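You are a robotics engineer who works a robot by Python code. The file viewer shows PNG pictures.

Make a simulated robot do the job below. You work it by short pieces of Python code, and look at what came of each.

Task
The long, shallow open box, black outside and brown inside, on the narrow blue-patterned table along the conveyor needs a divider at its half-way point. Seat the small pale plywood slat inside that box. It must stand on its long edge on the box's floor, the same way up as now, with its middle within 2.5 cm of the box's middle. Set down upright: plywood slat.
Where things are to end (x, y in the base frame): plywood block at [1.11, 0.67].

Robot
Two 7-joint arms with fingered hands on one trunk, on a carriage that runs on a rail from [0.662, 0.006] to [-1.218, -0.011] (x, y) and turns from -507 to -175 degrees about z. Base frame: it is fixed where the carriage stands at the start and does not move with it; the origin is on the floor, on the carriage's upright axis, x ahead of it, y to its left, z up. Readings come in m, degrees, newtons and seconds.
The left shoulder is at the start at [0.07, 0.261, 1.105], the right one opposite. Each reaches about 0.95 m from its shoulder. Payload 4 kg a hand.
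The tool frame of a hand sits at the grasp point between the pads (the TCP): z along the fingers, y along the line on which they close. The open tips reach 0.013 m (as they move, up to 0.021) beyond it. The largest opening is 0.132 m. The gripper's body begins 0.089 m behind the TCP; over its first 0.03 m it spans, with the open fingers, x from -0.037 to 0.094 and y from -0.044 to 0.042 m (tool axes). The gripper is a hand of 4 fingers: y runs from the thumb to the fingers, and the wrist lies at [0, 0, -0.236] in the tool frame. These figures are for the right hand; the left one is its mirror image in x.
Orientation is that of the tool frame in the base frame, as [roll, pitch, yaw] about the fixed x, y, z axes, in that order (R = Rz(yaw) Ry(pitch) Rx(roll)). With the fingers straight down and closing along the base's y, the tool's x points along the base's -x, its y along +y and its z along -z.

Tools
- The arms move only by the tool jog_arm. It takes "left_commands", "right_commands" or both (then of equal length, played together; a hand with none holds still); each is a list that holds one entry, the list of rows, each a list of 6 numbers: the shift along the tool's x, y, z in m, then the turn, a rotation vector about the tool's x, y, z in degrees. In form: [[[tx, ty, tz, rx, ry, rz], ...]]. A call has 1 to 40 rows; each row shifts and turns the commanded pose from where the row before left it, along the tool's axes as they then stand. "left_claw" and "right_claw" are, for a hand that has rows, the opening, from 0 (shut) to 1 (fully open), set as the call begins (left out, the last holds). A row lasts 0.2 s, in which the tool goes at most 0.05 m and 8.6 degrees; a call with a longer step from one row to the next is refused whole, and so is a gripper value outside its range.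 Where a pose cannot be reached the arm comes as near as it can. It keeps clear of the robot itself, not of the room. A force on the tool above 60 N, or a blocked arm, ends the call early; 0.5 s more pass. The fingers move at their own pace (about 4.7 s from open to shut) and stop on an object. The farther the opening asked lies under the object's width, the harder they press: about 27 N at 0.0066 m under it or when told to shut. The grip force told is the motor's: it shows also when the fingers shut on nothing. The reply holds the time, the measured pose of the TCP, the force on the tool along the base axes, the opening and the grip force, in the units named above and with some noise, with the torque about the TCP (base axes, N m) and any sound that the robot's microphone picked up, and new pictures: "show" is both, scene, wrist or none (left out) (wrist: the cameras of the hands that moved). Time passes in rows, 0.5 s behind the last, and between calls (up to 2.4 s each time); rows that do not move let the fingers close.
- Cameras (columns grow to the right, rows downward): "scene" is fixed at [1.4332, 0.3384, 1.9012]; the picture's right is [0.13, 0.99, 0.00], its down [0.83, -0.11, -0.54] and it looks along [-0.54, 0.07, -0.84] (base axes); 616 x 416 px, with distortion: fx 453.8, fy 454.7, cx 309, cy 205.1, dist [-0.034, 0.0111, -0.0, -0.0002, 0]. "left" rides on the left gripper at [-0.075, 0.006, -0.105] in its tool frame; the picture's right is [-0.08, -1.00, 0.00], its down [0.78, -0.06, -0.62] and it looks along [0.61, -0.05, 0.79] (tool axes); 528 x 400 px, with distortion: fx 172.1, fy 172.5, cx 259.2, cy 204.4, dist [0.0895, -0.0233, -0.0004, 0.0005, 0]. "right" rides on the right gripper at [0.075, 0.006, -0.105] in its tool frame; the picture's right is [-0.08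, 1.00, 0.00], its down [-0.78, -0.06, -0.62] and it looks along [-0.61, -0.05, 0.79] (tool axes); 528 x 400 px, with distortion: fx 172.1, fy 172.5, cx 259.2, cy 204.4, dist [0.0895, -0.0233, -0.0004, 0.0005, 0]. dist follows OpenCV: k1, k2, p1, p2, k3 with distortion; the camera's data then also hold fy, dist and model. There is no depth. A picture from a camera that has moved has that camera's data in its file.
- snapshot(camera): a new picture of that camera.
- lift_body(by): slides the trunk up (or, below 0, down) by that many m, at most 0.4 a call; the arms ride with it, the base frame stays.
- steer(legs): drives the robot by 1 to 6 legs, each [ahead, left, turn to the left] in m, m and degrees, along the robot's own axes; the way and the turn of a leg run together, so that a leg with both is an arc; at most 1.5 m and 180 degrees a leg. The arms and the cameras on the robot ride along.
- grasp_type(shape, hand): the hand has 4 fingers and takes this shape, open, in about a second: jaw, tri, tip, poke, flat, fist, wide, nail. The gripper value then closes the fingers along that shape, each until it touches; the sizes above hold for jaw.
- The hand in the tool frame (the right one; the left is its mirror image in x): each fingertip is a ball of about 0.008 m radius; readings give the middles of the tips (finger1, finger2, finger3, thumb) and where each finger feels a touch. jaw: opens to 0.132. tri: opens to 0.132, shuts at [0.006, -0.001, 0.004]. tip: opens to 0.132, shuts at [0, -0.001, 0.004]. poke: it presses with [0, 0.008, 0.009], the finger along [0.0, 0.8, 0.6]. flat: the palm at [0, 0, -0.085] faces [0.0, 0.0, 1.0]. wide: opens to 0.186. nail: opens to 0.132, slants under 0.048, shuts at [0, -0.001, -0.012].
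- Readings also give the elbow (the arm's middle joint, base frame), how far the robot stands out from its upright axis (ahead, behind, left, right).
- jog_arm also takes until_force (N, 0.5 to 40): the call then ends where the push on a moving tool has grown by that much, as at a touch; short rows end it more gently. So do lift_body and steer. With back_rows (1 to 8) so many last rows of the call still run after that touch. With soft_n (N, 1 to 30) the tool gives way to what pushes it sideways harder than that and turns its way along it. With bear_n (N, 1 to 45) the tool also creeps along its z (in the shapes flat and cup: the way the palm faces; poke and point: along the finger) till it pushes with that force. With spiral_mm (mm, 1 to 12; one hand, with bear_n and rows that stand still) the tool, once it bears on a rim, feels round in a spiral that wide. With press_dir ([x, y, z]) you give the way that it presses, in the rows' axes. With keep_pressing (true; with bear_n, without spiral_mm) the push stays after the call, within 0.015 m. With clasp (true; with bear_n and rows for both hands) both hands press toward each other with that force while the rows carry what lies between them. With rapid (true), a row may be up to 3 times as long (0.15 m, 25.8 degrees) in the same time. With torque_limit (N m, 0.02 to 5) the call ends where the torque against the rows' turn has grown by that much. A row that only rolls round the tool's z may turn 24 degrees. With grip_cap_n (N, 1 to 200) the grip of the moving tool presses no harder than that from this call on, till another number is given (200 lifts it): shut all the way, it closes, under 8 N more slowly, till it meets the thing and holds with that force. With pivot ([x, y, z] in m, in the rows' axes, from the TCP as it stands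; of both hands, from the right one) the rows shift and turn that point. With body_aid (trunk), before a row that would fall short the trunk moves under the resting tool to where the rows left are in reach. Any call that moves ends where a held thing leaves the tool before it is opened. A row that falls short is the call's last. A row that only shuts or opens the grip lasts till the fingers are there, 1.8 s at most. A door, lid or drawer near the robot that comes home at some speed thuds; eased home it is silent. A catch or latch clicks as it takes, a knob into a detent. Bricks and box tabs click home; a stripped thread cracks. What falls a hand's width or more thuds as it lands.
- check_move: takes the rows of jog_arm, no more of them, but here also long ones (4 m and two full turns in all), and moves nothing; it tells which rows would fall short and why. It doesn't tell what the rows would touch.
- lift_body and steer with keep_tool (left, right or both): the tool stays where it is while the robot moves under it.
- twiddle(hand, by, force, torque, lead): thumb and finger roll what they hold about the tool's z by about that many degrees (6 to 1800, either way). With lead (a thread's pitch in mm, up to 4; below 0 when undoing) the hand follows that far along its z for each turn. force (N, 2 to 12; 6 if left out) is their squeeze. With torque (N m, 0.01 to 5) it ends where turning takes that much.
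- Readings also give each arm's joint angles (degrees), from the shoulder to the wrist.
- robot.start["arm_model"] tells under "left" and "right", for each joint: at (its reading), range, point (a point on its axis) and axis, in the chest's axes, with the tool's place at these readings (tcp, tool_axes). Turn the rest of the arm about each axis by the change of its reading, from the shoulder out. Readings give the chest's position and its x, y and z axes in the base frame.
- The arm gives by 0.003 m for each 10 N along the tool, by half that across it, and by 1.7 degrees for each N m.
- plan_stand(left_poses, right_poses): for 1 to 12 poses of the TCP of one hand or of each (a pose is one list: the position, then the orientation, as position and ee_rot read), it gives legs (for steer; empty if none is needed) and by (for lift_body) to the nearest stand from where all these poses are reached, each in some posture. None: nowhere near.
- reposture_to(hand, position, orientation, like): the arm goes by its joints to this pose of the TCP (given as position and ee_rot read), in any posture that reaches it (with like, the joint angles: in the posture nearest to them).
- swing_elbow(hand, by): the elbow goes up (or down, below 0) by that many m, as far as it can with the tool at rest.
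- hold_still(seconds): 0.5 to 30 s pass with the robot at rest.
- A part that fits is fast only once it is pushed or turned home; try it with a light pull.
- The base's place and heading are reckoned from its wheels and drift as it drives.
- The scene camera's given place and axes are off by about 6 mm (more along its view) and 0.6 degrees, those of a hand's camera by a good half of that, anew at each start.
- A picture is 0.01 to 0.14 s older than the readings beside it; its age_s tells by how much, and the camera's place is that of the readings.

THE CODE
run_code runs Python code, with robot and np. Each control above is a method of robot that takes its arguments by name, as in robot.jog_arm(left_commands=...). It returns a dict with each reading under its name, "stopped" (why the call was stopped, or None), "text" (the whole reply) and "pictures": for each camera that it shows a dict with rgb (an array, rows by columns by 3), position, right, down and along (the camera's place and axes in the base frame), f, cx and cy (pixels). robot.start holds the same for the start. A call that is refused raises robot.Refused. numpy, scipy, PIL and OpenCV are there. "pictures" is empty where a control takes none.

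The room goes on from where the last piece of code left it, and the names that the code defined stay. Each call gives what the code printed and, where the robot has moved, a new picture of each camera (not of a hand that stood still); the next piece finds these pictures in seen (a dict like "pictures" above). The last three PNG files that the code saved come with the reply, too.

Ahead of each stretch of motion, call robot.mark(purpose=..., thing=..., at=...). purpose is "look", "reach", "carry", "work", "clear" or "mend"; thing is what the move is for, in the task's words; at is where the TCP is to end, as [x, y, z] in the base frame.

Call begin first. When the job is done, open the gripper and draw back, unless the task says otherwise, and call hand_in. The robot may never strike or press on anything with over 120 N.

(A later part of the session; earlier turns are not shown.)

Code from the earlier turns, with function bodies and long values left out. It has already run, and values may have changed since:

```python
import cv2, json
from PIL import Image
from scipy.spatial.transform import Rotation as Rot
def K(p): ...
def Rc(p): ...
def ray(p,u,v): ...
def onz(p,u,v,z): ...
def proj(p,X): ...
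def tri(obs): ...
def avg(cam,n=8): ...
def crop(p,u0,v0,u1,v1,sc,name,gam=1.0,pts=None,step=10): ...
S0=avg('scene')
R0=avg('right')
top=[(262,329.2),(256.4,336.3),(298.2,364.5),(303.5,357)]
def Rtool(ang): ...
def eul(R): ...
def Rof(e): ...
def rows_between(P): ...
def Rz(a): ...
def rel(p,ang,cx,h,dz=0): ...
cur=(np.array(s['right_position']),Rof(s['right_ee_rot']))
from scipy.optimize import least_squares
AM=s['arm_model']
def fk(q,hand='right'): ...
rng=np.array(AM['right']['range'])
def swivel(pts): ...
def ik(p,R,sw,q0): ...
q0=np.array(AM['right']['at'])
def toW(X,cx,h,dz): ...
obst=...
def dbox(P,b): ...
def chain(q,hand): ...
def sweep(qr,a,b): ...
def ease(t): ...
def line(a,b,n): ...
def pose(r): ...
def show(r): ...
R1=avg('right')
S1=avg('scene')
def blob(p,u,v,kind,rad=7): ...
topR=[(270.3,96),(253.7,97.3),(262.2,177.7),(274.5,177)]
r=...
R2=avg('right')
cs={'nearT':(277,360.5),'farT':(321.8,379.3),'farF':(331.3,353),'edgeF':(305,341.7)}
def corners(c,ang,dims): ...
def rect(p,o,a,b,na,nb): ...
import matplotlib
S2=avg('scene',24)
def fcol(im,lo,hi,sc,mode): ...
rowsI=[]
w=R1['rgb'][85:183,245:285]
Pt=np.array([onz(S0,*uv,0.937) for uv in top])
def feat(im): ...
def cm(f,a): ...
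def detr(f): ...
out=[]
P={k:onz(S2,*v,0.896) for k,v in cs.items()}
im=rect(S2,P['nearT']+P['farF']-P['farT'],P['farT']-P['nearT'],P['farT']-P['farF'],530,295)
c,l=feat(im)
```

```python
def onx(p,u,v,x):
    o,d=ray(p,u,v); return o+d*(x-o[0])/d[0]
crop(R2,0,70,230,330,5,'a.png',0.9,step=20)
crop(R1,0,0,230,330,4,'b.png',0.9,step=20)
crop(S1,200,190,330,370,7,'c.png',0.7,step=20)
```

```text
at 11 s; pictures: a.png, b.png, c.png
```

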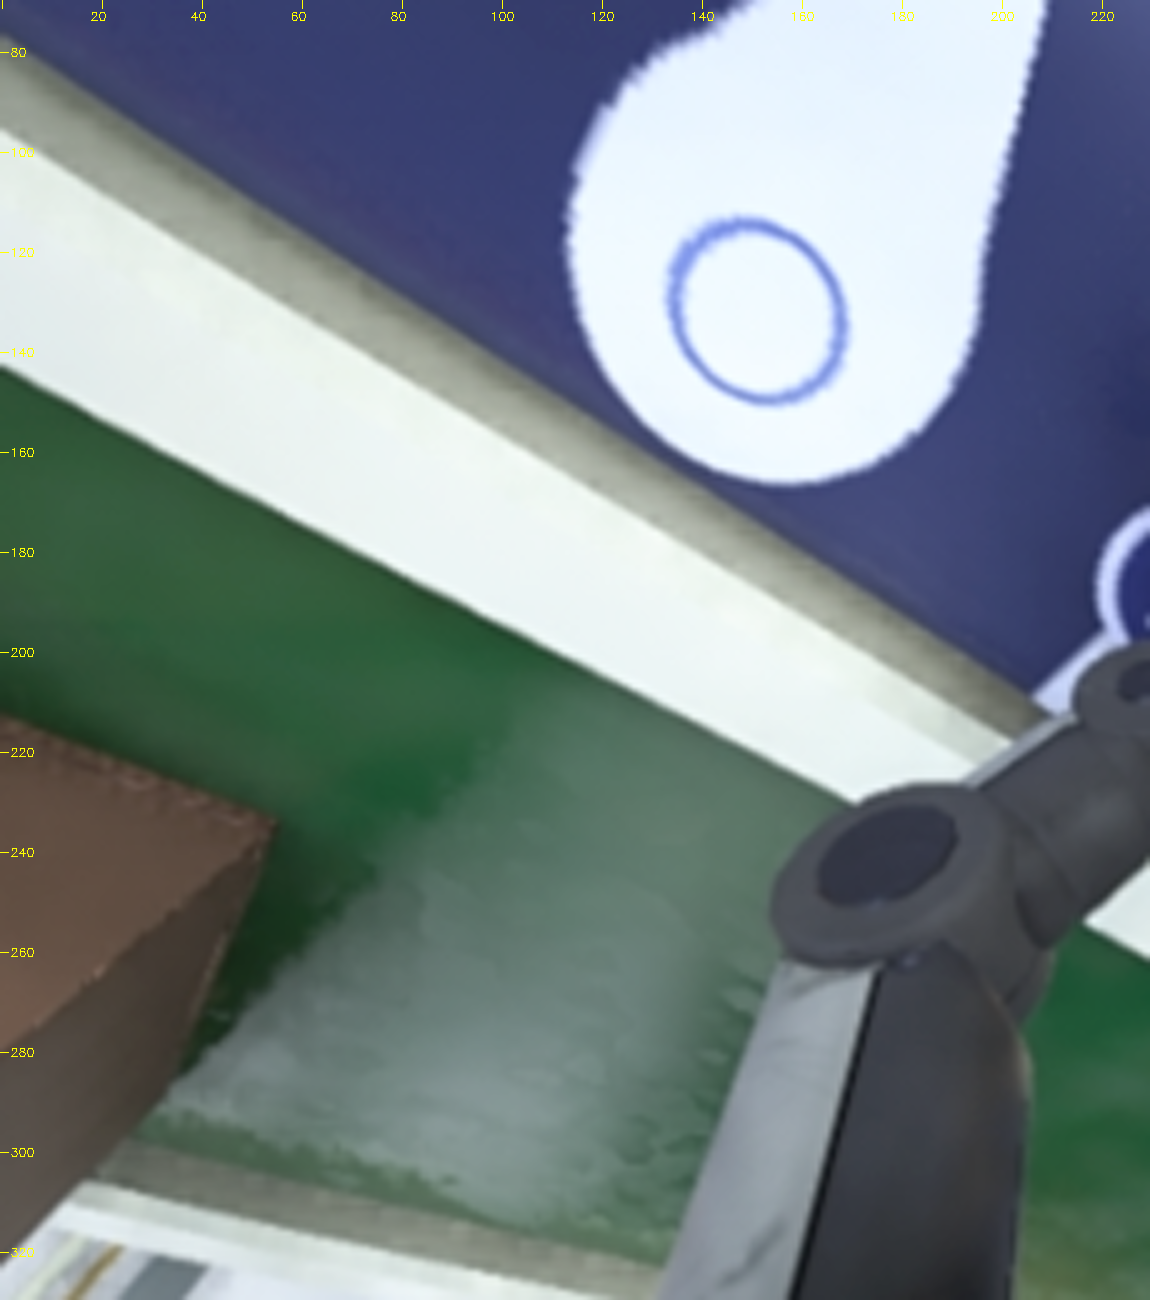

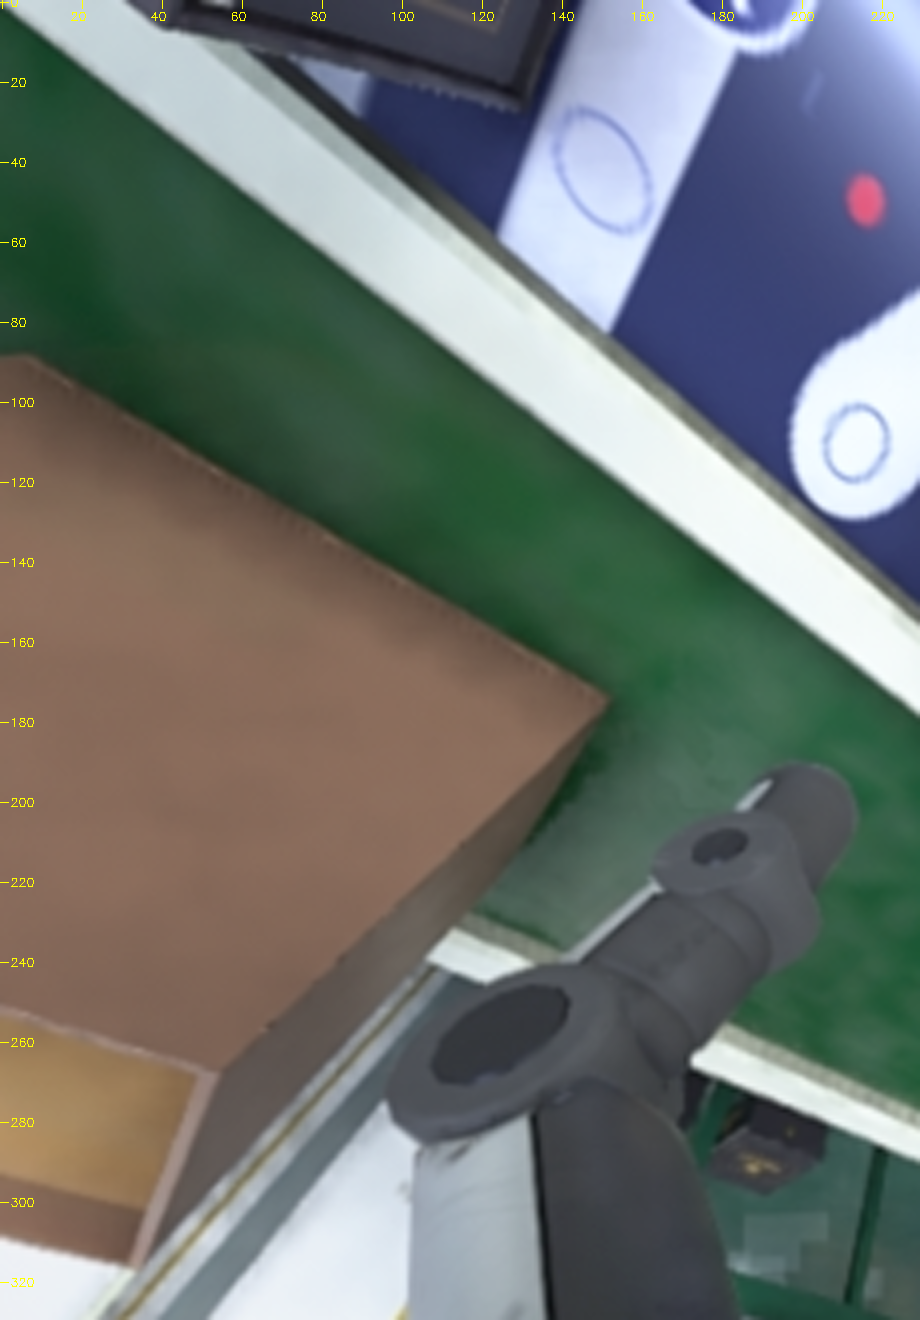

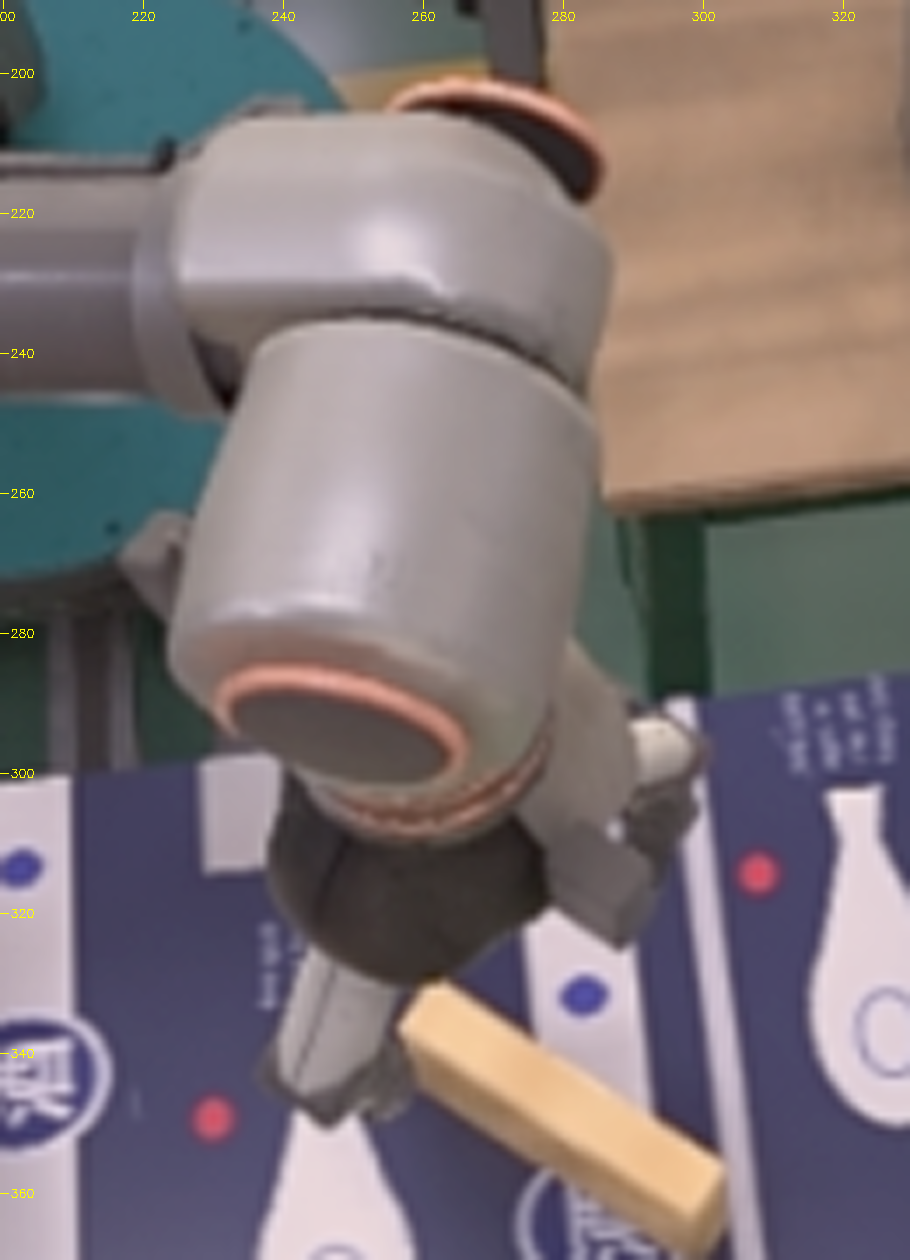

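```python
for uv in[(0,76),(100,142),(206,209)]: print('rail base',onz(R2,*uv,0.879))
for uv in[(124,58),(152,82),(229,149)]: print('rail base R1',onz(R1,*uv,0.879))
xr=1.231
for uv in[(0,95.5),(100,156),(202,218),(235,238)]: print('rail top',onx(R2,*uv,xr))
for uv in[(0,142.5),(171,230)]: print('rail far',onz(R2,*uv,0.895))
print('carton bottom',*tri([(R1,152,174.5),(R2,55,233.5),(R0,332,285)]))
print('carton top',*tri([(R1,53.5,268),(R0,345,347)]), onx(R1,53.5,268,1.36), onz(R1,7,88,0.88))
print('stub',*tri([(S0,74,110),(S0,74,110.1)]) if False else '')
# stub tip in tool frame, from scene pictures of both hands
def toolray(p,uv,P,mirror=False):
    o,d=ray(p,*uv);o=P[1].T@(o-P[0]);d=P[1].T@d;return o,d
P0=cur;P1=(np.array([1.1566,0.2921,1.0811]),Rof([179.8,-0.1,-131.4]));P2=pose(r)
A_=np.zeros((3,3));b_=np.zeros(3)
for o,d in[toolray(S0,(74.5,111),P0),toolray(S1,(284,322),P1),toolray(S2,(297,351),P2)]:
    M=np.eye(3)-np.outer(d,d);A_+=M;b_+=M@o
print('stub tip',np.linalg.solve(A_,b_))
```

```text
rail base [1.2259 0.1519 0.879 ]
rail base [1.2264 0.2065 0.879 ]
rail base [1.2255 0.2989 0.879 ]
rail base R1 [1.2246 0.1128 0.879 ]
rail base R1 [1.2238 0.148  0.879 ]
rail base R1 [1.2225 0.2813 0.879 ]
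rail top [1.231  0.1599 0.8876]
rail top [1.231  0.2126 0.8868]
rail top [1.231  0.3004 0.8871]
rail top [1.231  0.3437 0.8866]
rail far [1.2588 0.1688 0.895 ]
rail far [1.258  0.2858 0.895 ]
carton bottom [1.3668 0.2076 0.8798] [np.float64(0.0003789194644890812), np.float64(0.001069897414241131), np.float64(0.0013794626893898353)]
carton top [1.4218 0.1981 1.0613] [np.float64(0.006090047881355729), np.float64(0.006090047881355695)] [1.36   0.2079 1.0806] [1.3725 0.0102 0.88  ]
stub
stub tip [-0.0477  0.0016 -0.0917]
at 11 s; pictures: none, as the robot has not moved
```

```python
def fkf(q,hand='right'):
    m=AM[hand];R=np.eye(3);t=np.zeros(3);pts=[];axs=[]
    for i in range(7):
        p=np.array(m['point'][i]);a=np.array(m['axis'][i]);a=a/np.linalg.norm(a)
        pts.append(R@p+t);axs.append(R@a)
        Ri=Rot.from_rotvec(a*np.radians(q[i]-m['at'][i])).as_matrix()
        t=R@(p-Ri@p)+t;R=R@Ri
    return R@np.array(m['tcp'])+t,R@np.array(m['tool_axes']).T,np.array(pts),np.array(axs)
def overlay(p,q,cx,h,box,sc,name):
    t,R,pts,axs=fkf(q);pts=toW(pts,cx,h,0)-[0,.003,0];axs=axs@Rz(h).T
    X=[pts[5]+axs[5]*k for k in np.arange(-.12,.121,.02)]+[pts[5]+axs[4]*k for k in np.arange(-.24,0,.02)]+[pts[5]+axs[6]*k for k in np.arange(0,.24,.02)]+[pts[3]+axs[3]*k for k in np.arange(-.1,.101,.02)]
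    print(name,'wrist px',proj(p,pts[5]),'axis6',axs[5],'+0.1 px',proj(p,pts[5]+.1*axs[5]),'elbow',proj(p,pts[3]),axs[3])
    crop(p,*box,sc,name,0.7,pts=proj(p,np.array(X)),step=20)
overlay(S1,[108.3,24.9,-88.8,50.6,97.6,-107.3,-65.9],0.412,45.7,(40,90,330,370),5,'a.png')
overlay(S2,r['right_joint angles'],0.412,45.7,(40,90,330,370),5,'b.png')
overlay(S0,q0,0,0,(0,0,150,140),7,'c.png')
```

```text
a.png wrist px [[250.2569 270.5439]] axis6 [ 0.9551 -0.2962 -0.0028] +0.1 px [[231.734  340.8558]] elbow [[ 97.9945 217.6036]] [-0.2115 -0.244   0.9464]
b.png wrist px [[270.2555 312.7845]] axis6 [ 0.9777 -0.2102 -0.0033] +0.1 px [[262.3066 372.7834]] elbow [[106.3307 253.0242]] [-0.049  -0.0438  0.9978]
c.png wrist px [[43.5164 36.1582]] axis6 [ 0.682  -0.7314  0.    ] +0.1 px [[-7.8953 65.3616]] elbow [[38.2612 16.5948]] [-0.3285 -0.2711  0.9048]
at 11 s; pictures: a.png, b.png, c.png
```

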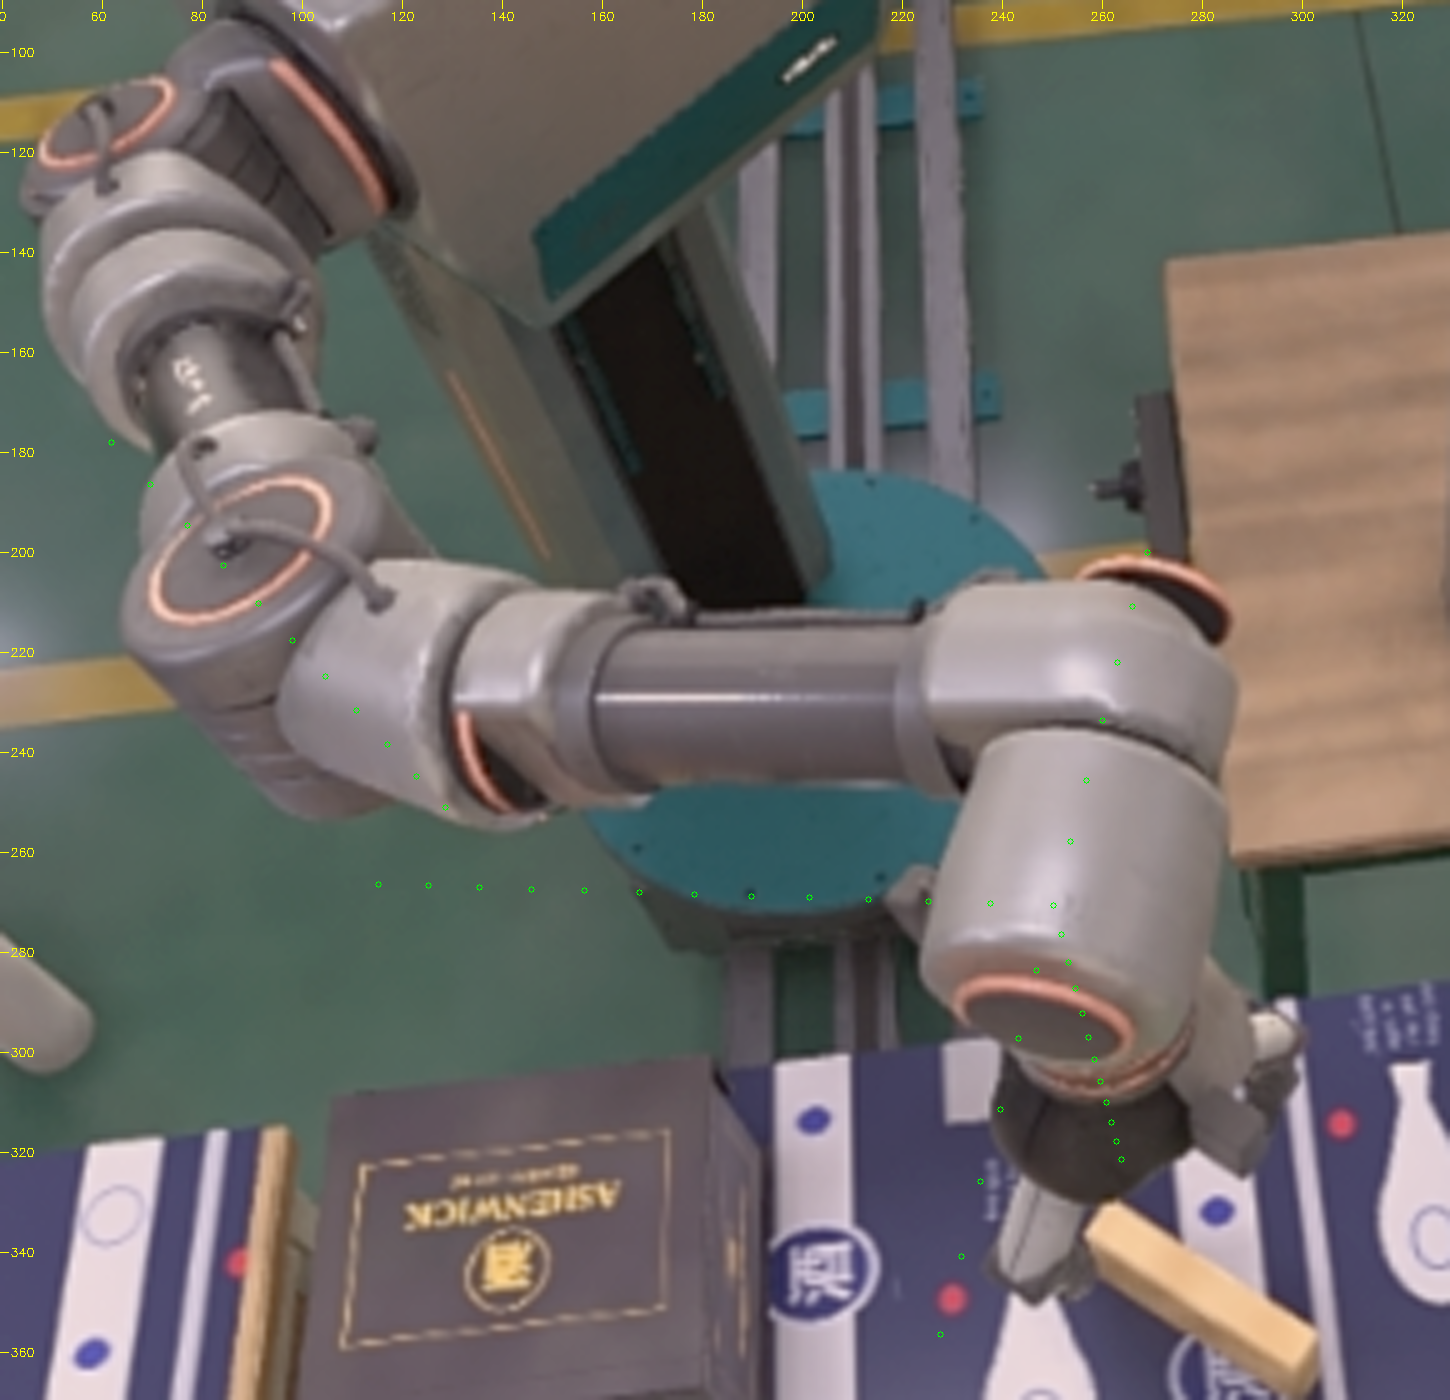

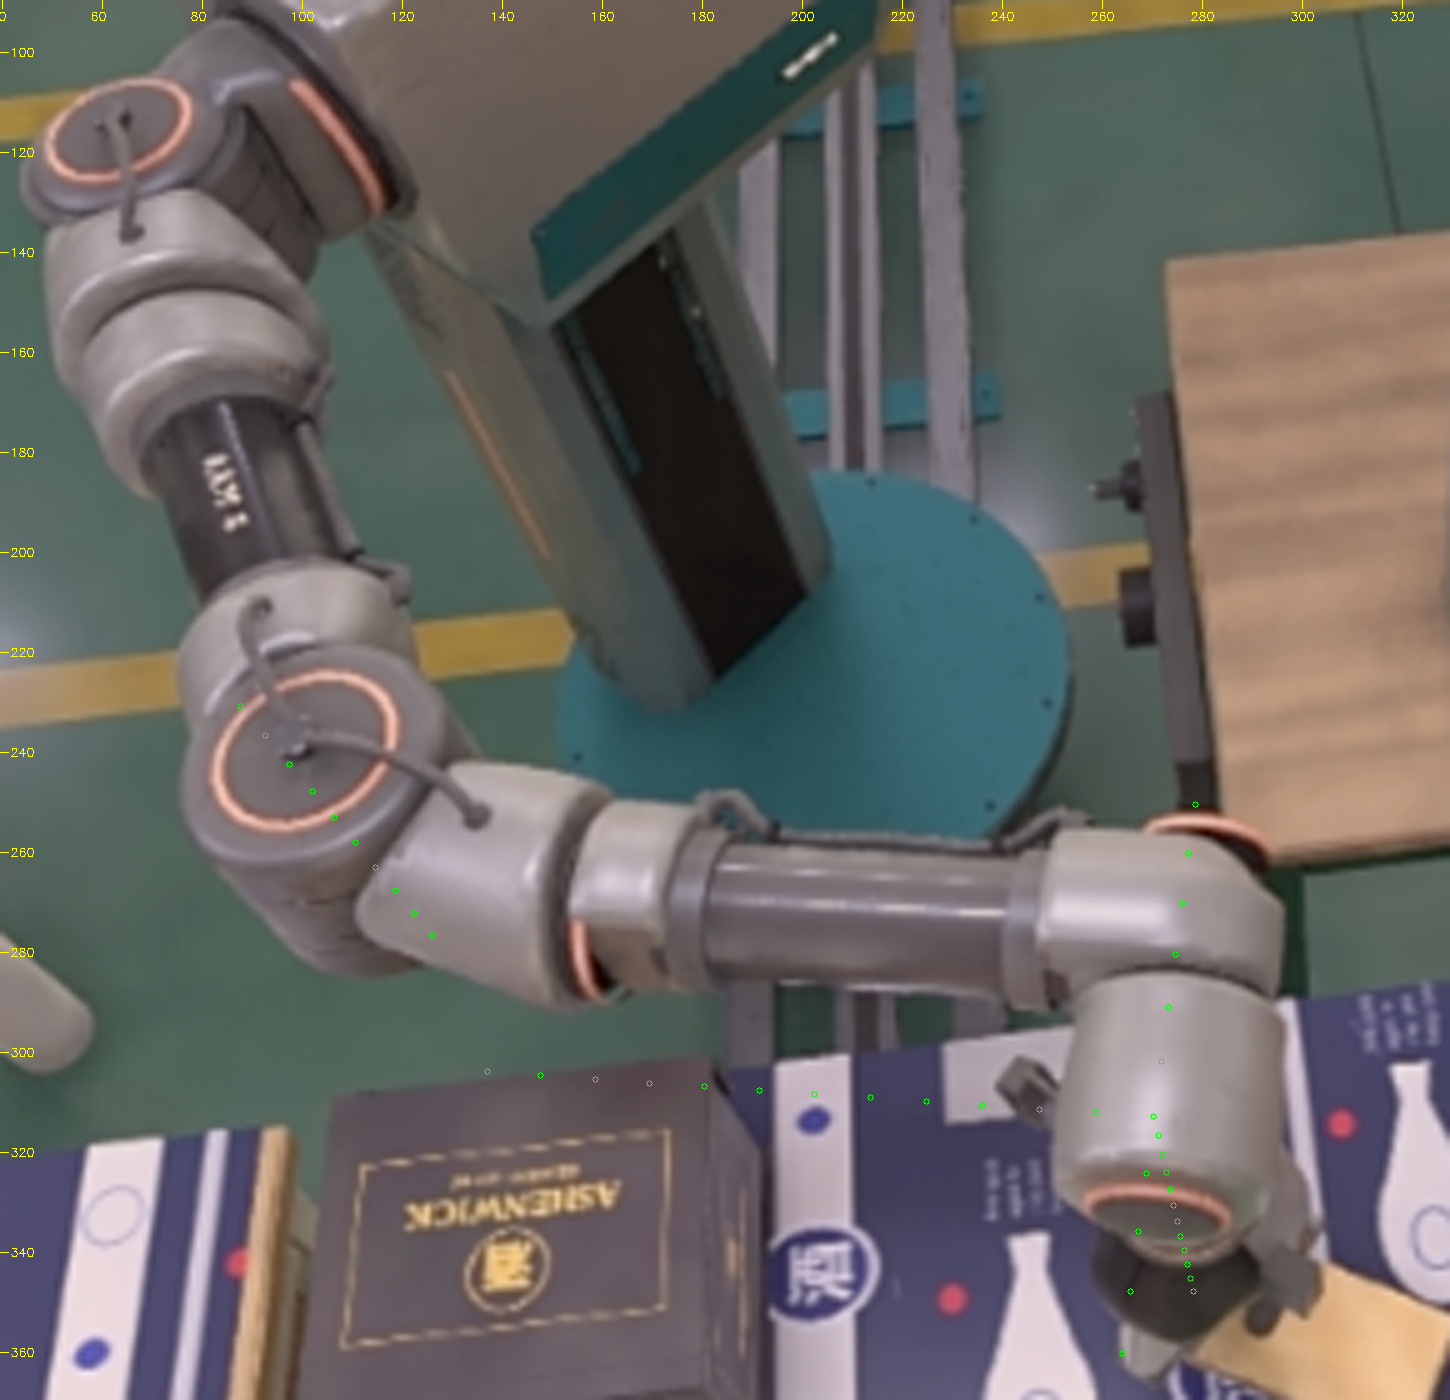

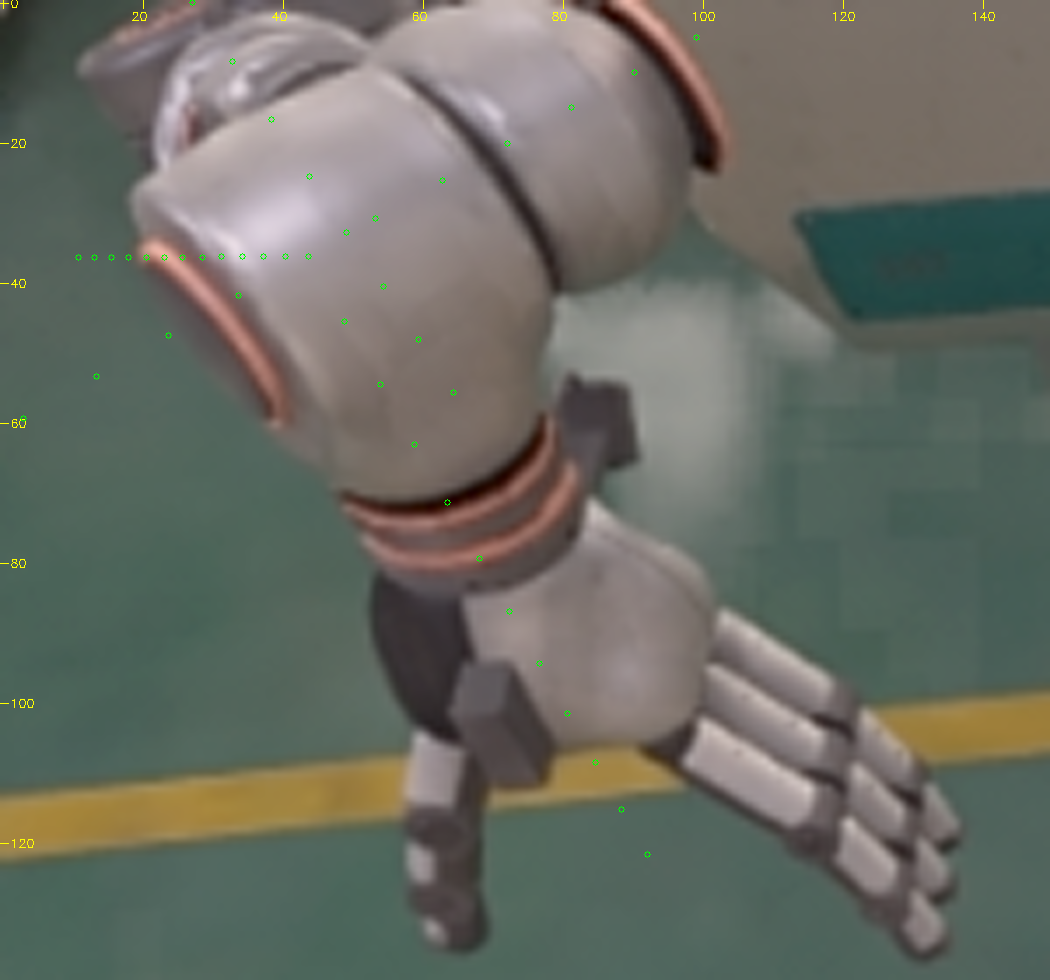

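```python
obst.update({'carton':([1.362,0.0,.87],[1.52,.21,1.085]),'carton2':([1.34,-.27,.87],[1.52,-.06,1.1]),'obox':([1.03,.503,.87],[1.195,.85,.935]),'rail':([1.225,-2,0],[1.262,2,.894]),'table':([1.012,-2,0],[1.8,2,.88]),'ptable':([.53,.34,0],[.935,.91,.88])})
def Rlean(ang,lean): # lean>0: wrist toward the tool's +x (camera) side
    return Rtool(ang)@Rot.from_euler('y',-lean,degrees=True).as_matrix()
def spheres(q):
    t,R,pts,axs=fkf(q);S=[]
    for k in np.linspace(-.075,.01,5): S.append((*(pts[5]+axs[5]*k),.046))
    for k in np.linspace(-.2,0,6): S.append((*(pts[5]-.06*axs[5]+axs[4]*k),.035))
    S.append((*(pts[5]-.04*axs[5]-.25*axs[4]),.055))
    for k in np.linspace(-.07,.01,4): S.append((*(pts[3]+axs[3]*k),.056))
    for x in np.linspace(pts[1],pts[3],6): S.append((*x,.065))
    for z in(-.2,-.16,-.115): S.append((*(t+R@[0,0,z]),.045))
    S.append((*(t+R@[.08,.006,-.11]),.018));S.append((*(t+R@[-.045,0,-.097]),.013))
    return np.array(S)
def ik3(p,R,q0,q3=-90):
    def f(q):
        a,b,pts=fk(q);return np.r_[a-p,0.3*Rot.from_matrix(b.T@R).as_rotvec(),0.001*(q[2]-q3)]
    r=least_squares(f,q0);return r.x,np.linalg.norm(r.fun)
def clear(q,cx,h,dz):
    S=spheres(q);P=toW(S[:,:3],cx,h,dz)
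    d={k:float((np.linalg.norm(np.maximum(0,np.maximum(np.array(b[0])-P,P-np.array(b[1]))),axis=1)-S[:,3]).min()) for k,b in obst.items()}
    return {k:round(v,3) for k,v in d.items() if v<0.08}
def evalp(p,R,cx,h,dz,q):
    q,e=ik3(Rz(-h)@(np.array(p)-[cx,.006,1.1046+dz]),Rz(-h)@R,q)
    return q,round(e,4),np.minimum(q-rng[:,0],rng[:,1]-q).min().round(0),clear(q,cx,h,dz)
print(Rlean(150.5,-38)[:,2])
for cx,h,dz in[(0.53,48,.11),(0.52,55,.11),(0.52,55,.16),(0.50,62,.14),(0.56,60,.14)]:
    print('---',cx,h,dz);q=np.array([94,30,-90,62,92,-92,0.])
    for n,p,R in[('pick38',(1.173,.359,.889),Rlean(150.5,-38)),('set150',(1.15,.35,.91),Rlean(150.5,52)),('set180',(1.15,.35,.91),Rlean(180,52)),('regrasp',(1.15,.35,.925),Rtool(240.5))]:
        q,e,m,c=evalp(p,R,cx,h,dz,q);print(n,q.round(0),e,m,c)
```

```text
[-0.5358  0.3032 -0.788 ]
--- 0.53 48 0.11
pick38 [ 81.  33. -90.  56. 125. -77.   3.] 0.0 38.0 {'blackbox': 0.042, 'table': 0.045, 'carton': 0.046, 'rail': 0.031}
set150 [  69.   13.  -90.   76.   37. -121.   45.] 0.0 -6.0 {'post': 0.07, 'blackbox': -0.024, 'table': 0.017, 'obox': 0.063}
set180 [  65.   25.  -90.   98.   21. -110.   27.] 0.0 5.0 {'blackbox': -0.052, 'ptable': 0.068, 'table': 0.017}
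regrasp [ 84.  33. -90.  87.  86. -87. -49.] 0.0 28.0 {'blackbox': 0.06}
--- 0.52 55 0.11
pick38 [ 81.  46. -90.  65. 125. -74.   5.] 0.0 39.0 {'blackbox': 0.046, 'table': 0.045, 'carton': 0.046, 'rail': 0.031}
set150 [  69.   25.  -90.   86.   41. -123.   51.] 0.0 -8.0 {'post': 0.073, 'blackbox': -0.029, 'table': 0.017, 'obox': 0.063}
set180 [  64.   36.  -90.  105.   23. -111.   31.] 0.0 4.0 {'blackbox': -0.04, 'ptable': 0.068, 'table': 0.017}
regrasp [ 84.  45. -90.  94.  86. -86. -47.] 0.0 29.0 {'blackbox': 0.063}
--- 0.52 55 0.16
pick38 [ 76.  43. -90.  59. 125. -72.   1.] 0.0 39.0 {'blackbox': 0.073, 'table': 0.045, 'carton': 0.046, 'rail': 0.031}
set150 [  64.   23.  -90.   80.   37. -119.   50.] 0.0 -4.0 {'post': 0.073, 'blackbox': -0.003, 'table': 0.017, 'obox': 0.063}
set180 [  59.   35.  -90.  100.   18. -107.   32.] 0.0 8.0 {'blackbox': -0.016, 'ptable': 0.068, 'table': 0.017}
regrasp [ 79.  44. -90.  92.  82. -83. -47.] 0.0 32.0 {}
--- 0.5 62 0.14
pick38 [ 77.  55. -90.  65. 127. -73.   1.] 0.0 37.0 {'blackbox': 0.069, 'table': 0.045, 'carton': 0.046, 'rail': 0.031}
set150 [  66.   36.  -90.   90.   41. -120.   54.] 0.0 -5.0 {'post': 0.076, 'blackbox': -0.003, 'table': 0.017, 'obox': 0.063}
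set180 [  60.   47.  -90.  108.   22. -108.   35.] 0.0 7.0 {'blackbox': -0.007, 'ptable': 0.068, 'table': 0.017}
regrasp [ 80.  56. -90.  97.  84. -83. -48.] 0.0 32.0 {}
--- 0.56 60 0.14
pick38 [ 76.  57. -90.  80. 123. -65.  11.] 0.0 41.0 {'blackbox': 0.068, 'table': 0.045, 'carton': 0.047, 'rail': 0.031}
set150 [  65.   29.  -90.   94.   44. -126.   60.] 0.0 -11.0 {'post': 0.08, 'blackbox': -0.014, 'table': 0.017, 'obox': 0.063}
set180 [  59.   39.  -90.  111.   21. -116.   38.] 0.0 -1.0 {'blackbox': -0.028, 'ptable': 0.068, 'table': 0.017}
regrasp [ 80.  53. -90. 105.  82. -84. -38.] 0.0 31.0 {'blackbox': 0.079}
at 11 s; pictures: none, as the robot has not moved
```

```python
for cx,h,dz in[(0.54,55,.20),(0.56,58,.25)]:
    print('---',cx,h,dz);q=np.array([94,30,-90,62,92,-92,0.])
    q,e,m,c=evalp((1.173,.359,.889),Rlean(150.5,-42),cx,h,dz,q);print('pick',q.round(0),e,m,c)
    for a in(150.5,165,180,200,220,240,266):
        for p in[(1.13,.33,.91),(1.14,.39,.91)]:
            q,e,m,c=evalp(p,Rlean(a,48),cx,h,dz,q);print(a,p,q.round(0),e,m,c)
    for hh in(82,86):
        q,e,m,c=evalp((1.11,.672,.925),Rtool(176),.657,hh,dz,np.array([94,30,-90,62,92,-92,0.]));print('place',hh,q.round(0),e,m,c)
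```

```text
--- 0.54 55 0.2
pick [ 72.  41. -90.  56. 129. -70.  -5.] 0.0 35.0 {'table': 0.038, 'carton': 0.035, 'rail': 0.024}
150.5 (1.13, 0.33, 0.91) [  60.   24.  -90.   87.   39. -119.   57.] 0.0 -4.0 {'blackbox': 0.016, 'ptable': 0.074, 'table': 0.026}
150.5 (1.14, 0.39, 0.91) [  63.   15.  -90.   70.   38. -113.   50.] 0.0 2.0 {'post': 0.056, 'blackbox': 0.028, 'table': 0.026, 'obox': 0.023}
165 (1.13, 0.33, 0.91) [  57.   29.  -90.   96.   28. -115.   47.] 0.0 0.0 {'blackbox': 0.008, 'ptable': 0.061, 'table': 0.028}
165 (1.14, 0.39, 0.91) [  60.   21.  -90.   81.   29. -110.   42.] 0.0 5.0 {'post': 0.068, 'blackbox': 0.014, 'ptable': 0.07, 'table': 0.026, 'obox': 0.057}
180 (1.13, 0.33, 0.91) [  54.   34.  -90.  104.   18. -108.   36.] 0.0 7.0 {'blackbox': 0.004, 'ptable': 0.056, 'table': 0.029}
180 (1.14, 0.39, 0.91) [  58.   27.  -90.   91.   20. -104.   33.] 0.0 11.0 {'blackbox': 0.007, 'ptable': 0.065, 'table': 0.027, 'obox': 0.079}
200 (1.13, 0.33, 0.91) [ 51.  43. -90. 112.   8. -94.  22.] 0.0 21.0 {'blackbox': 0.013, 'ptable': 0.076, 'table': 0.028}
200 (1.14, 0.39, 0.91) [ 55.  36. -90. 101.  11. -91.  20.] 0.0 24.0 {'blackbox': 0.009, 'ptable': 0.07, 'table': 0.026}
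220 (1.13, 0.33, 0.91) [ 48.  52. -90. 116.   1. -75.  10.] 0.0 28.0 {'blackbox': 0.026, 'table': 0.026}
220 (1.14, 0.39, 0.91) [ 53.  44. -90. 106.   6. -73.   7.] 0.0 38.0 {'blackbox': 0.024, 'table': 0.026}
240 (1.13, 0.33, 0.91) [ 48.  60. -90. 116.   0. -52.  -3.] 0.0 28.0 {'blackbox': -0.002, 'table': 0.026}
240 (1.14, 0.39, 0.91) [ 52.  52. -90. 108.   6. -52.  -7.] 0.0 36.0 {'blackbox': 0.024, 'table': 0.026}
266 (1.13, 0.33, 0.91) [ 50.  66. -90. 112.  16. -24. -34.] 0.0 32.0 {'blackbox': -0.021, 'table': 0.026}
266 (1.14, 0.39, 0.91) [ 55.  58. -90. 104.  25. -26. -40.] 0.0 40.0 {'blackbox': 0.022, 'table': 0.026}
place 82 [ 77.  32. -90.  61.  84. -79.  26.] 0.0 36.0 {'obox': 0.06}
place 86 [ 76.  40. -90.  68.  84. -78.  29.] 0.0 37.0 {'obox': 0.06}
--- 0.56 58 0.25
pick [ 66.  44. -90.  59. 130. -64.  -6.] 0.0 34.0 {'table': 0.038, 'carton': 0.035, 'rail': 0.024}
150.5 (1.13, 0.33, 0.91) [  55.   25.  -90.   86.   36. -117.   61.] 0.0 -2.0 {'blackbox': 0.043, 'ptable': 0.074, 'table': 0.026}
150.5 (1.14, 0.39, 0.91) [  58.   16.  -90.   69.   36. -111.   54.] 0.0 4.0 {'post': 0.058, 'blackbox': 0.05, 'table': 0.026, 'obox': 0.023}
165 (1.13, 0.33, 0.91) [  52.   29.  -90.   94.   25. -113.   50.] 0.0 2.0 {'blackbox': 0.036, 'ptable': 0.061, 'table': 0.028}
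165 (1.14, 0.39, 0.91) [  55.   22.  -90.   80.   26. -108.   46.] 0.0 7.0 {'post': 0.072, 'blackbox': 0.04, 'ptable': 0.07, 'table': 0.026, 'obox': 0.057}
180 (1.13, 0.33, 0.91) [  48.   35.  -90.  101.   14. -106.   40.] 0.0 9.0 {'blackbox': 0.033, 'ptable': 0.056, 'table': 0.029}
180 (1.14, 0.39, 0.91) [  52.   28.  -90.   89.   17. -102.   37.] 0.0 13.0 {'blackbox': 0.035, 'ptable': 0.065, 'table': 0.027, 'obox': 0.079}
200 (1.13, 0.33, 0.91) [ 44.  43. -90. 108.   3. -93.  26.] 0.0 22.0 {'blackbox': 0.042, 'ptable': 0.076, 'table': 0.028}
200 (1.14, 0.39, 0.91) [ 49.  36. -90.  98.   7. -90.  24.] 0.0 25.0 {'blackbox': 0.038, 'ptable': 0.07, 'table': 0.026}
220 (1.13, 0.33, 0.91) [ 42.  52. -90. 112.  -5. -74.  15.] 0.0 32.0 {'blackbox': 0.029, 'table': 0.026}
220 (1.14, 0.39, 0.91) [ 46.  45. -90. 104.  -0. -72.  12.] 0.0 40.0 {'blackbox': 0.042, 'table': 0.026}
240 (1.13, 0.33, 0.91) [ 41.  60. -90. 112.  -9. -51.   4.] 0.0 32.0 {'blackbox': -0.011, 'table': 0.026}
240 (1.14, 0.39, 0.91) [ 46.  52. -90. 104.  -3. -51.   0.] 0.0 40.0 {'blackbox': 0.03, 'table': 0.026}
266 (1.13, 0.33, 0.91) [ 43.  66. -90. 106.  -5. -20. -16.] 0.0 38.0 {'blackbox': -0.029, 'table': 0.026}
266 (1.14, 0.39, 0.91) [ 48.  58. -90. 100.   8. -22. -26.] 0.0 44.0 {'blackbox': 0.012, 'table': 0.026}
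place 82 [ 73.  29. -90.  55.  82. -75.  23.] 0.0 40.0 {'obox': 0.06}
place 86 [ 72.  37. -90.  63.  82. -74.  27.] 0.0 41.0 {'obox': 0.06}
at 11 s; pictures: none, as the robot has not moved
```

```python
robot.mark(purpose='mend',thing='plywood slat',at=[1.158,0.309,1.03])
r=robot.lift_body(by=0.12);show(r)
r=robot.grasp_type(shape='tip',hand='right');show(r)
R3=avg('right',12);S3=avg('scene',24)
crop(S3,260,315,345,395,12,'a.png',0.9)
crop(R3,220,110,350,240,8,'b.png',1.0)
```

```text
{'stopped': None, 'clock': 12.6, 'right_position': [1.1588, 0.3097, 1.0303], 'right_ee_rot': [179.8, 0.0, -129.8], 'right_ft_force': [0.2, 0.0, -0.1], 'right_ft_torque': [-0.02, 0.0, 0.0], 'right_opening': 0.0, 'right_grasp_force': 3.4, 'right_shape': 'jaw', 'right_fingertips': [[0.0234, 0.0029, 0.0052], [0.0002, 0.0085, 0.0057], [-0.0226, 0.0041, 0.0052], [0.0005, -0.0055, 0.0025]], 'right_joint angles': [94.9, 29.4, -92.3, 61.5, 93.8, -92.0, -62.4], 'right_elbow': [0.9977, 0.0075, 1.2524], 'trunk travel left (down, up)': [-0.702, 0.238], 'robot x, y, heading': [0.4105, 0.0025, 45.6], 'stands out': [0.789, 1.384, 1.391, 0.487], 'chest position': [0.4125, 0.0043, 1.2255], 'chest axes': [[0.6982, 0.7159, -0.0004], [-0.7159, 0.6982, -0.0001], [0.0002, 0.0004, 1.0]]}
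{'stopped': None, 'clock': 13.5, 'right_position': [1.1598, 0.3087, 1.03], 'right_ee_rot': [179.8, 0.1, -129.8], 'right_ft_force': [-0.5, 0.1, -0.5], 'right_ft_torque': [0.01, 0.03, -0.01], 'right_opening': 0.1309, 'right_grasp_force': 0.0, 'right_shape': 'tip', 'right_fingertips': [[0.0236, 0.0957, -0.0073], [-0.0001, 0.0709, 0.0063], [-0.0235, 0.0961, -0.007], [-0.0002, -0.0684, 0.0057]], 'right_joint angles': [94.9, 29.4, -92.2, 61.5, 93.8, -92.0, -62.4], 'right_elbow': [0.9977, 0.0075, 1.2524], 'trunk travel left (down, up)': [-0.702, 0.238], 'robot x, y, heading': [0.4105, 0.0025, 45.6], 'stands out': [0.789, 1.384, 1.391, 0.487], 'chest position': [0.4122, 0.0039, 1.2255], 'chest axes': [[0.6982, 0.7159, 0.0001], [-0.7159, 0.6982, 0.0], [-0.0001, -0.0001, 1.0]]}
at 14 s; pictures: scene, right, left, a.png, b.png
```

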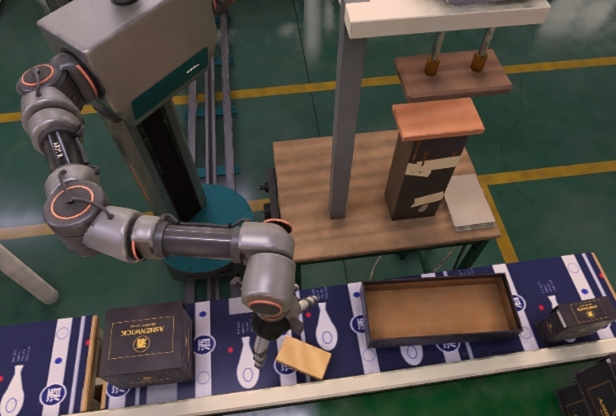

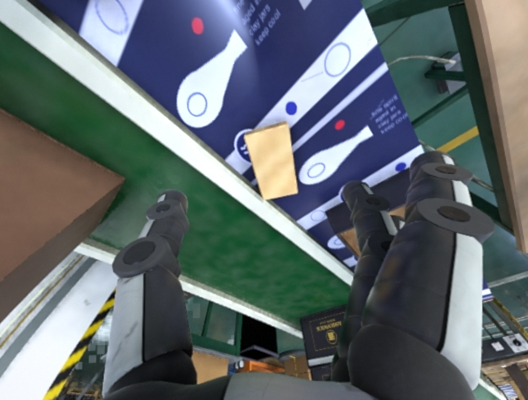

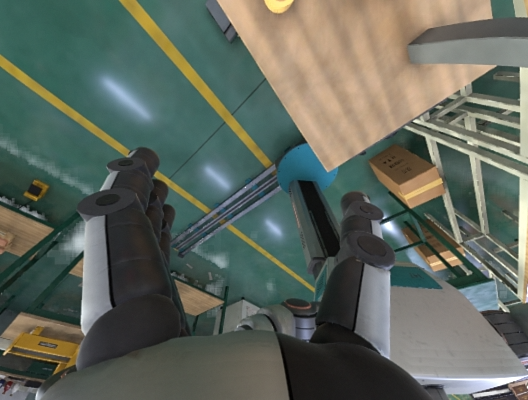

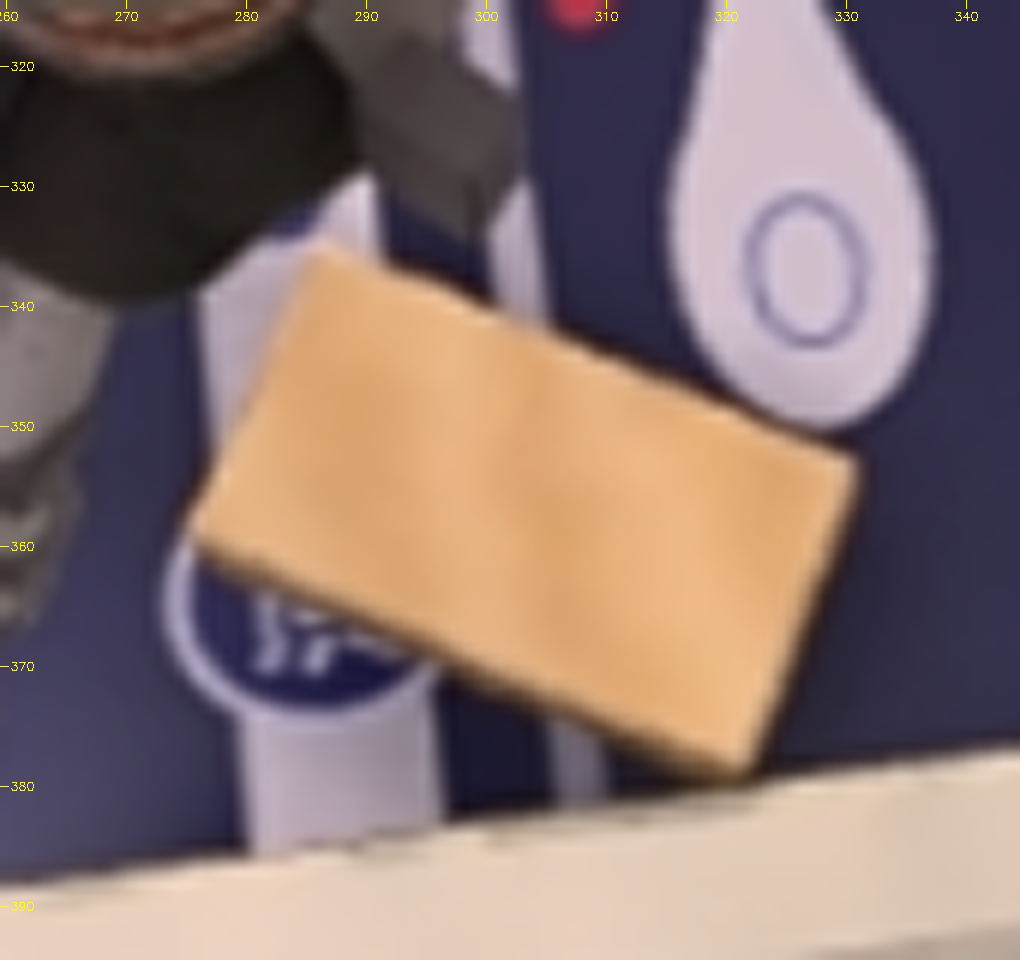

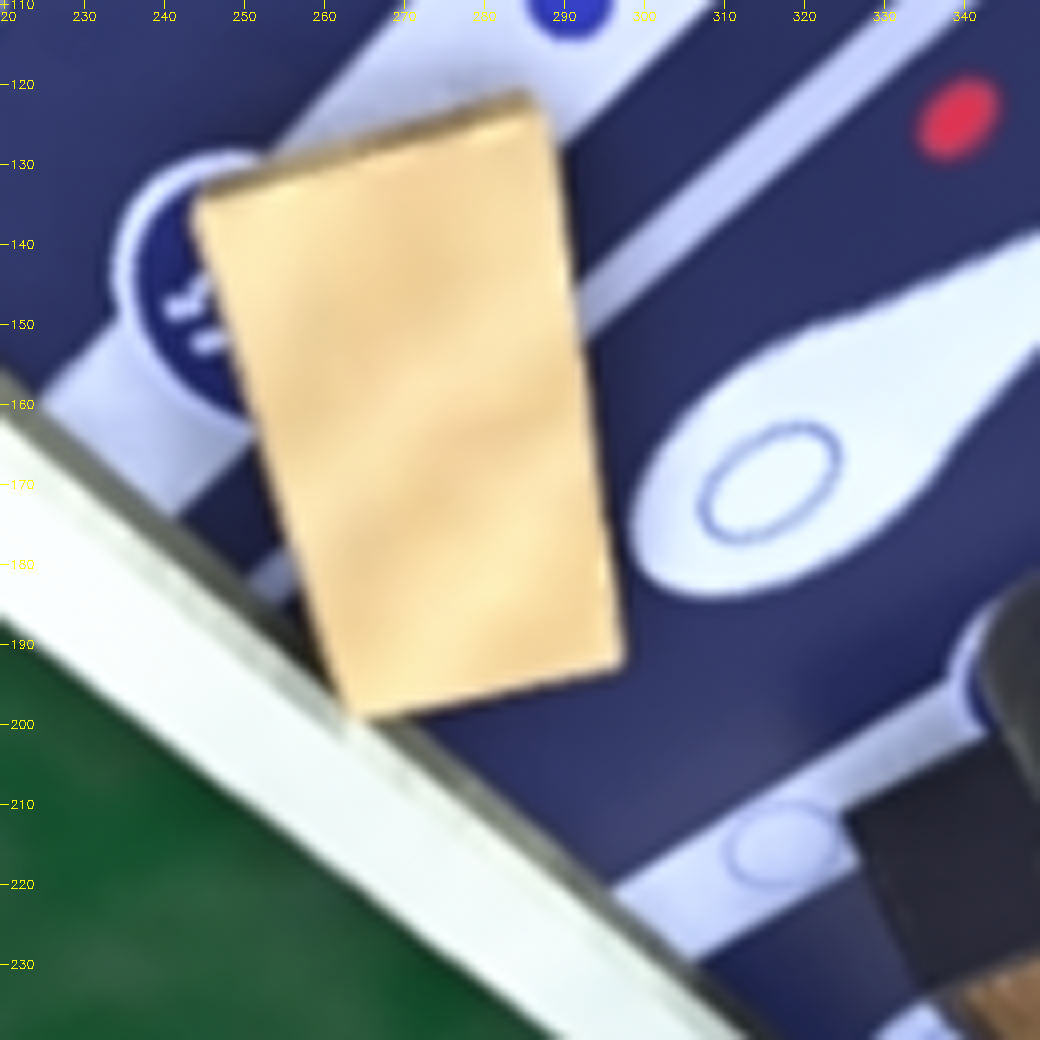

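```python
fS=[(285.7,334),(275,359.5),(322,379),(331.3,352.6)] # nearF nearT farT farF
fR=[(287.7,122.8),(243.3,135),(263.2,200),(297.6,192.7)]
FS=np.array([onz(S3,*uv,0.896) for uv in fS]);FR=np.array([onz(R3,*uv,0.897) for uv in fR])
for P in(FS,FR):
    d=(P[2]+P[3]-P[0]-P[1])/2;print(P.mean(0),np.linalg.norm(d),np.degrees(np.arctan2(d[1],d[0])),np.linalg.norm(P[0]-P[1]),np.linalg.norm(P[2]-P[3]))
print(tri([(R3,263.2,200),(R2,265,261.5)]),tri([(R3,243.3,135),(R2,233,185)]))
face=rect(S3,FS[0],FS[3]-FS[0],FS[1]-FS[0],530,295);faceR=rect(R3,FR[0],FR[3]-FR[0],FR[1]-FR[0],530,295)
TR=np.array([onz(R1,*uv,0.938) for uv in topR]);topI=rect(R1,TR[0],TR[3]-TR[0],TR[1]-TR[0],530,90)
edgeT=rect(S3,FS[1],FS[2]-FS[1],np.array([0,0,-.018]),530,90)
out=[]
for im in(topI,face,faceR,edgeT):
    c,l=feat(im);out.append(np.hstack([np.clip(im,0,255).astype(np.uint8),cm(c-np.median(c),.08),cm(l-np.median(l) if im is not edgeT else detr(l),.06)]))
# forward model of the standing side face as the scene camera saw it
tex=feat(face)[1];tex=tex[15:-15,15:-15];tex=np.pad(tex-tex.mean(),15,mode='edge')
def sim(tex,blur=.7):
    src=np.float32([[0,0],[530,0],[530,295],[0,295]]);dn=np.array([0,0,-.059])
    dst=((proj(S0,np.array([Pt[1],Pt[2],Pt[2]+dn,Pt[1]+dn]))-[250,322]+.5)*8).astype(np.float32)
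    w=cv2.warpPerspective(tex.astype(np.float32),cv2.getPerspectiveTransform(src,dst),(480,432),borderMode=cv2.BORDER_REPLICATE)
    w=cv2.resize(cv2.GaussianBlur(w,None,blur*8),(60,54),interpolation=cv2.INTER_AREA)
    full=np.zeros((416,616),np.float32);full[322:376,250:310]=w
    return rect(dict(S0,rgb=full),Pt[1],Pt[2]-Pt[1],dn,530,295)
Sm=dict(S0,rgb=(S0['rgb'].astype(float)+S1['rgb'])/2)
oc,ol=[detr(f) for f in feat(rect(Sm,Pt[1],Pt[2]-Pt[1],np.array([0,0,-0.059]),530,295))]
H={'F top':tex,'T top':tex[::-1],'F top, ends swapped':tex[:,::-1],'T top, ends swapped':tex[::-1,::-1]}
sims={k:detr(sim(t)) for k,t in H.items()}
for k,m in sims.items():
    sl=(slice(65,190),slice(55,470));print(k,[round(np.corrcoef(o[sl].ravel(),m[sl].ravel())[0,1],2) for o in(oc,ol)])
out.append(np.hstack([cm(ol,.08),cm(sims['F top'],.05),cm(sims['T top'],.05)]))
out.append(np.hstack([cm(oc,.06),cm(sims['F top, ends swapped'],.05),cm(sims['T top, ends swapped'],.05)]))
Image.fromarray(np.vstack(out)).save('a.png')
```

```text
[1.1752 0.3593 0.896 ] 0.10902449738221609 60.65294417842121 0.059940574965971986 0.059296080753840824
[1.1725 0.3546 0.897 ] 0.11072911469131884 60.353496923280346 0.059141332813110015 0.059231605180535975
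(array([1.2254, 0.387 , 0.8983]), [np.float64(0.0004861964664084502), np.float64(0.0004861964664080649)]) (array([1.1676, 0.29  , 0.9082]), [np.float64(9.52543941835949e-05), np.float64(9.525439418356294e-05)])
F top [np.float64(0.24), np.float64(0.3)]
T top [np.float64(0.85), np.float64(0.82)]
F top, ends swapped [np.float64(-0.37), np.float64(-0.36)]
T top, ends swapped [np.float64(-0.19), np.float64(-0.25)]
at 14 s; pictures: a.png
```

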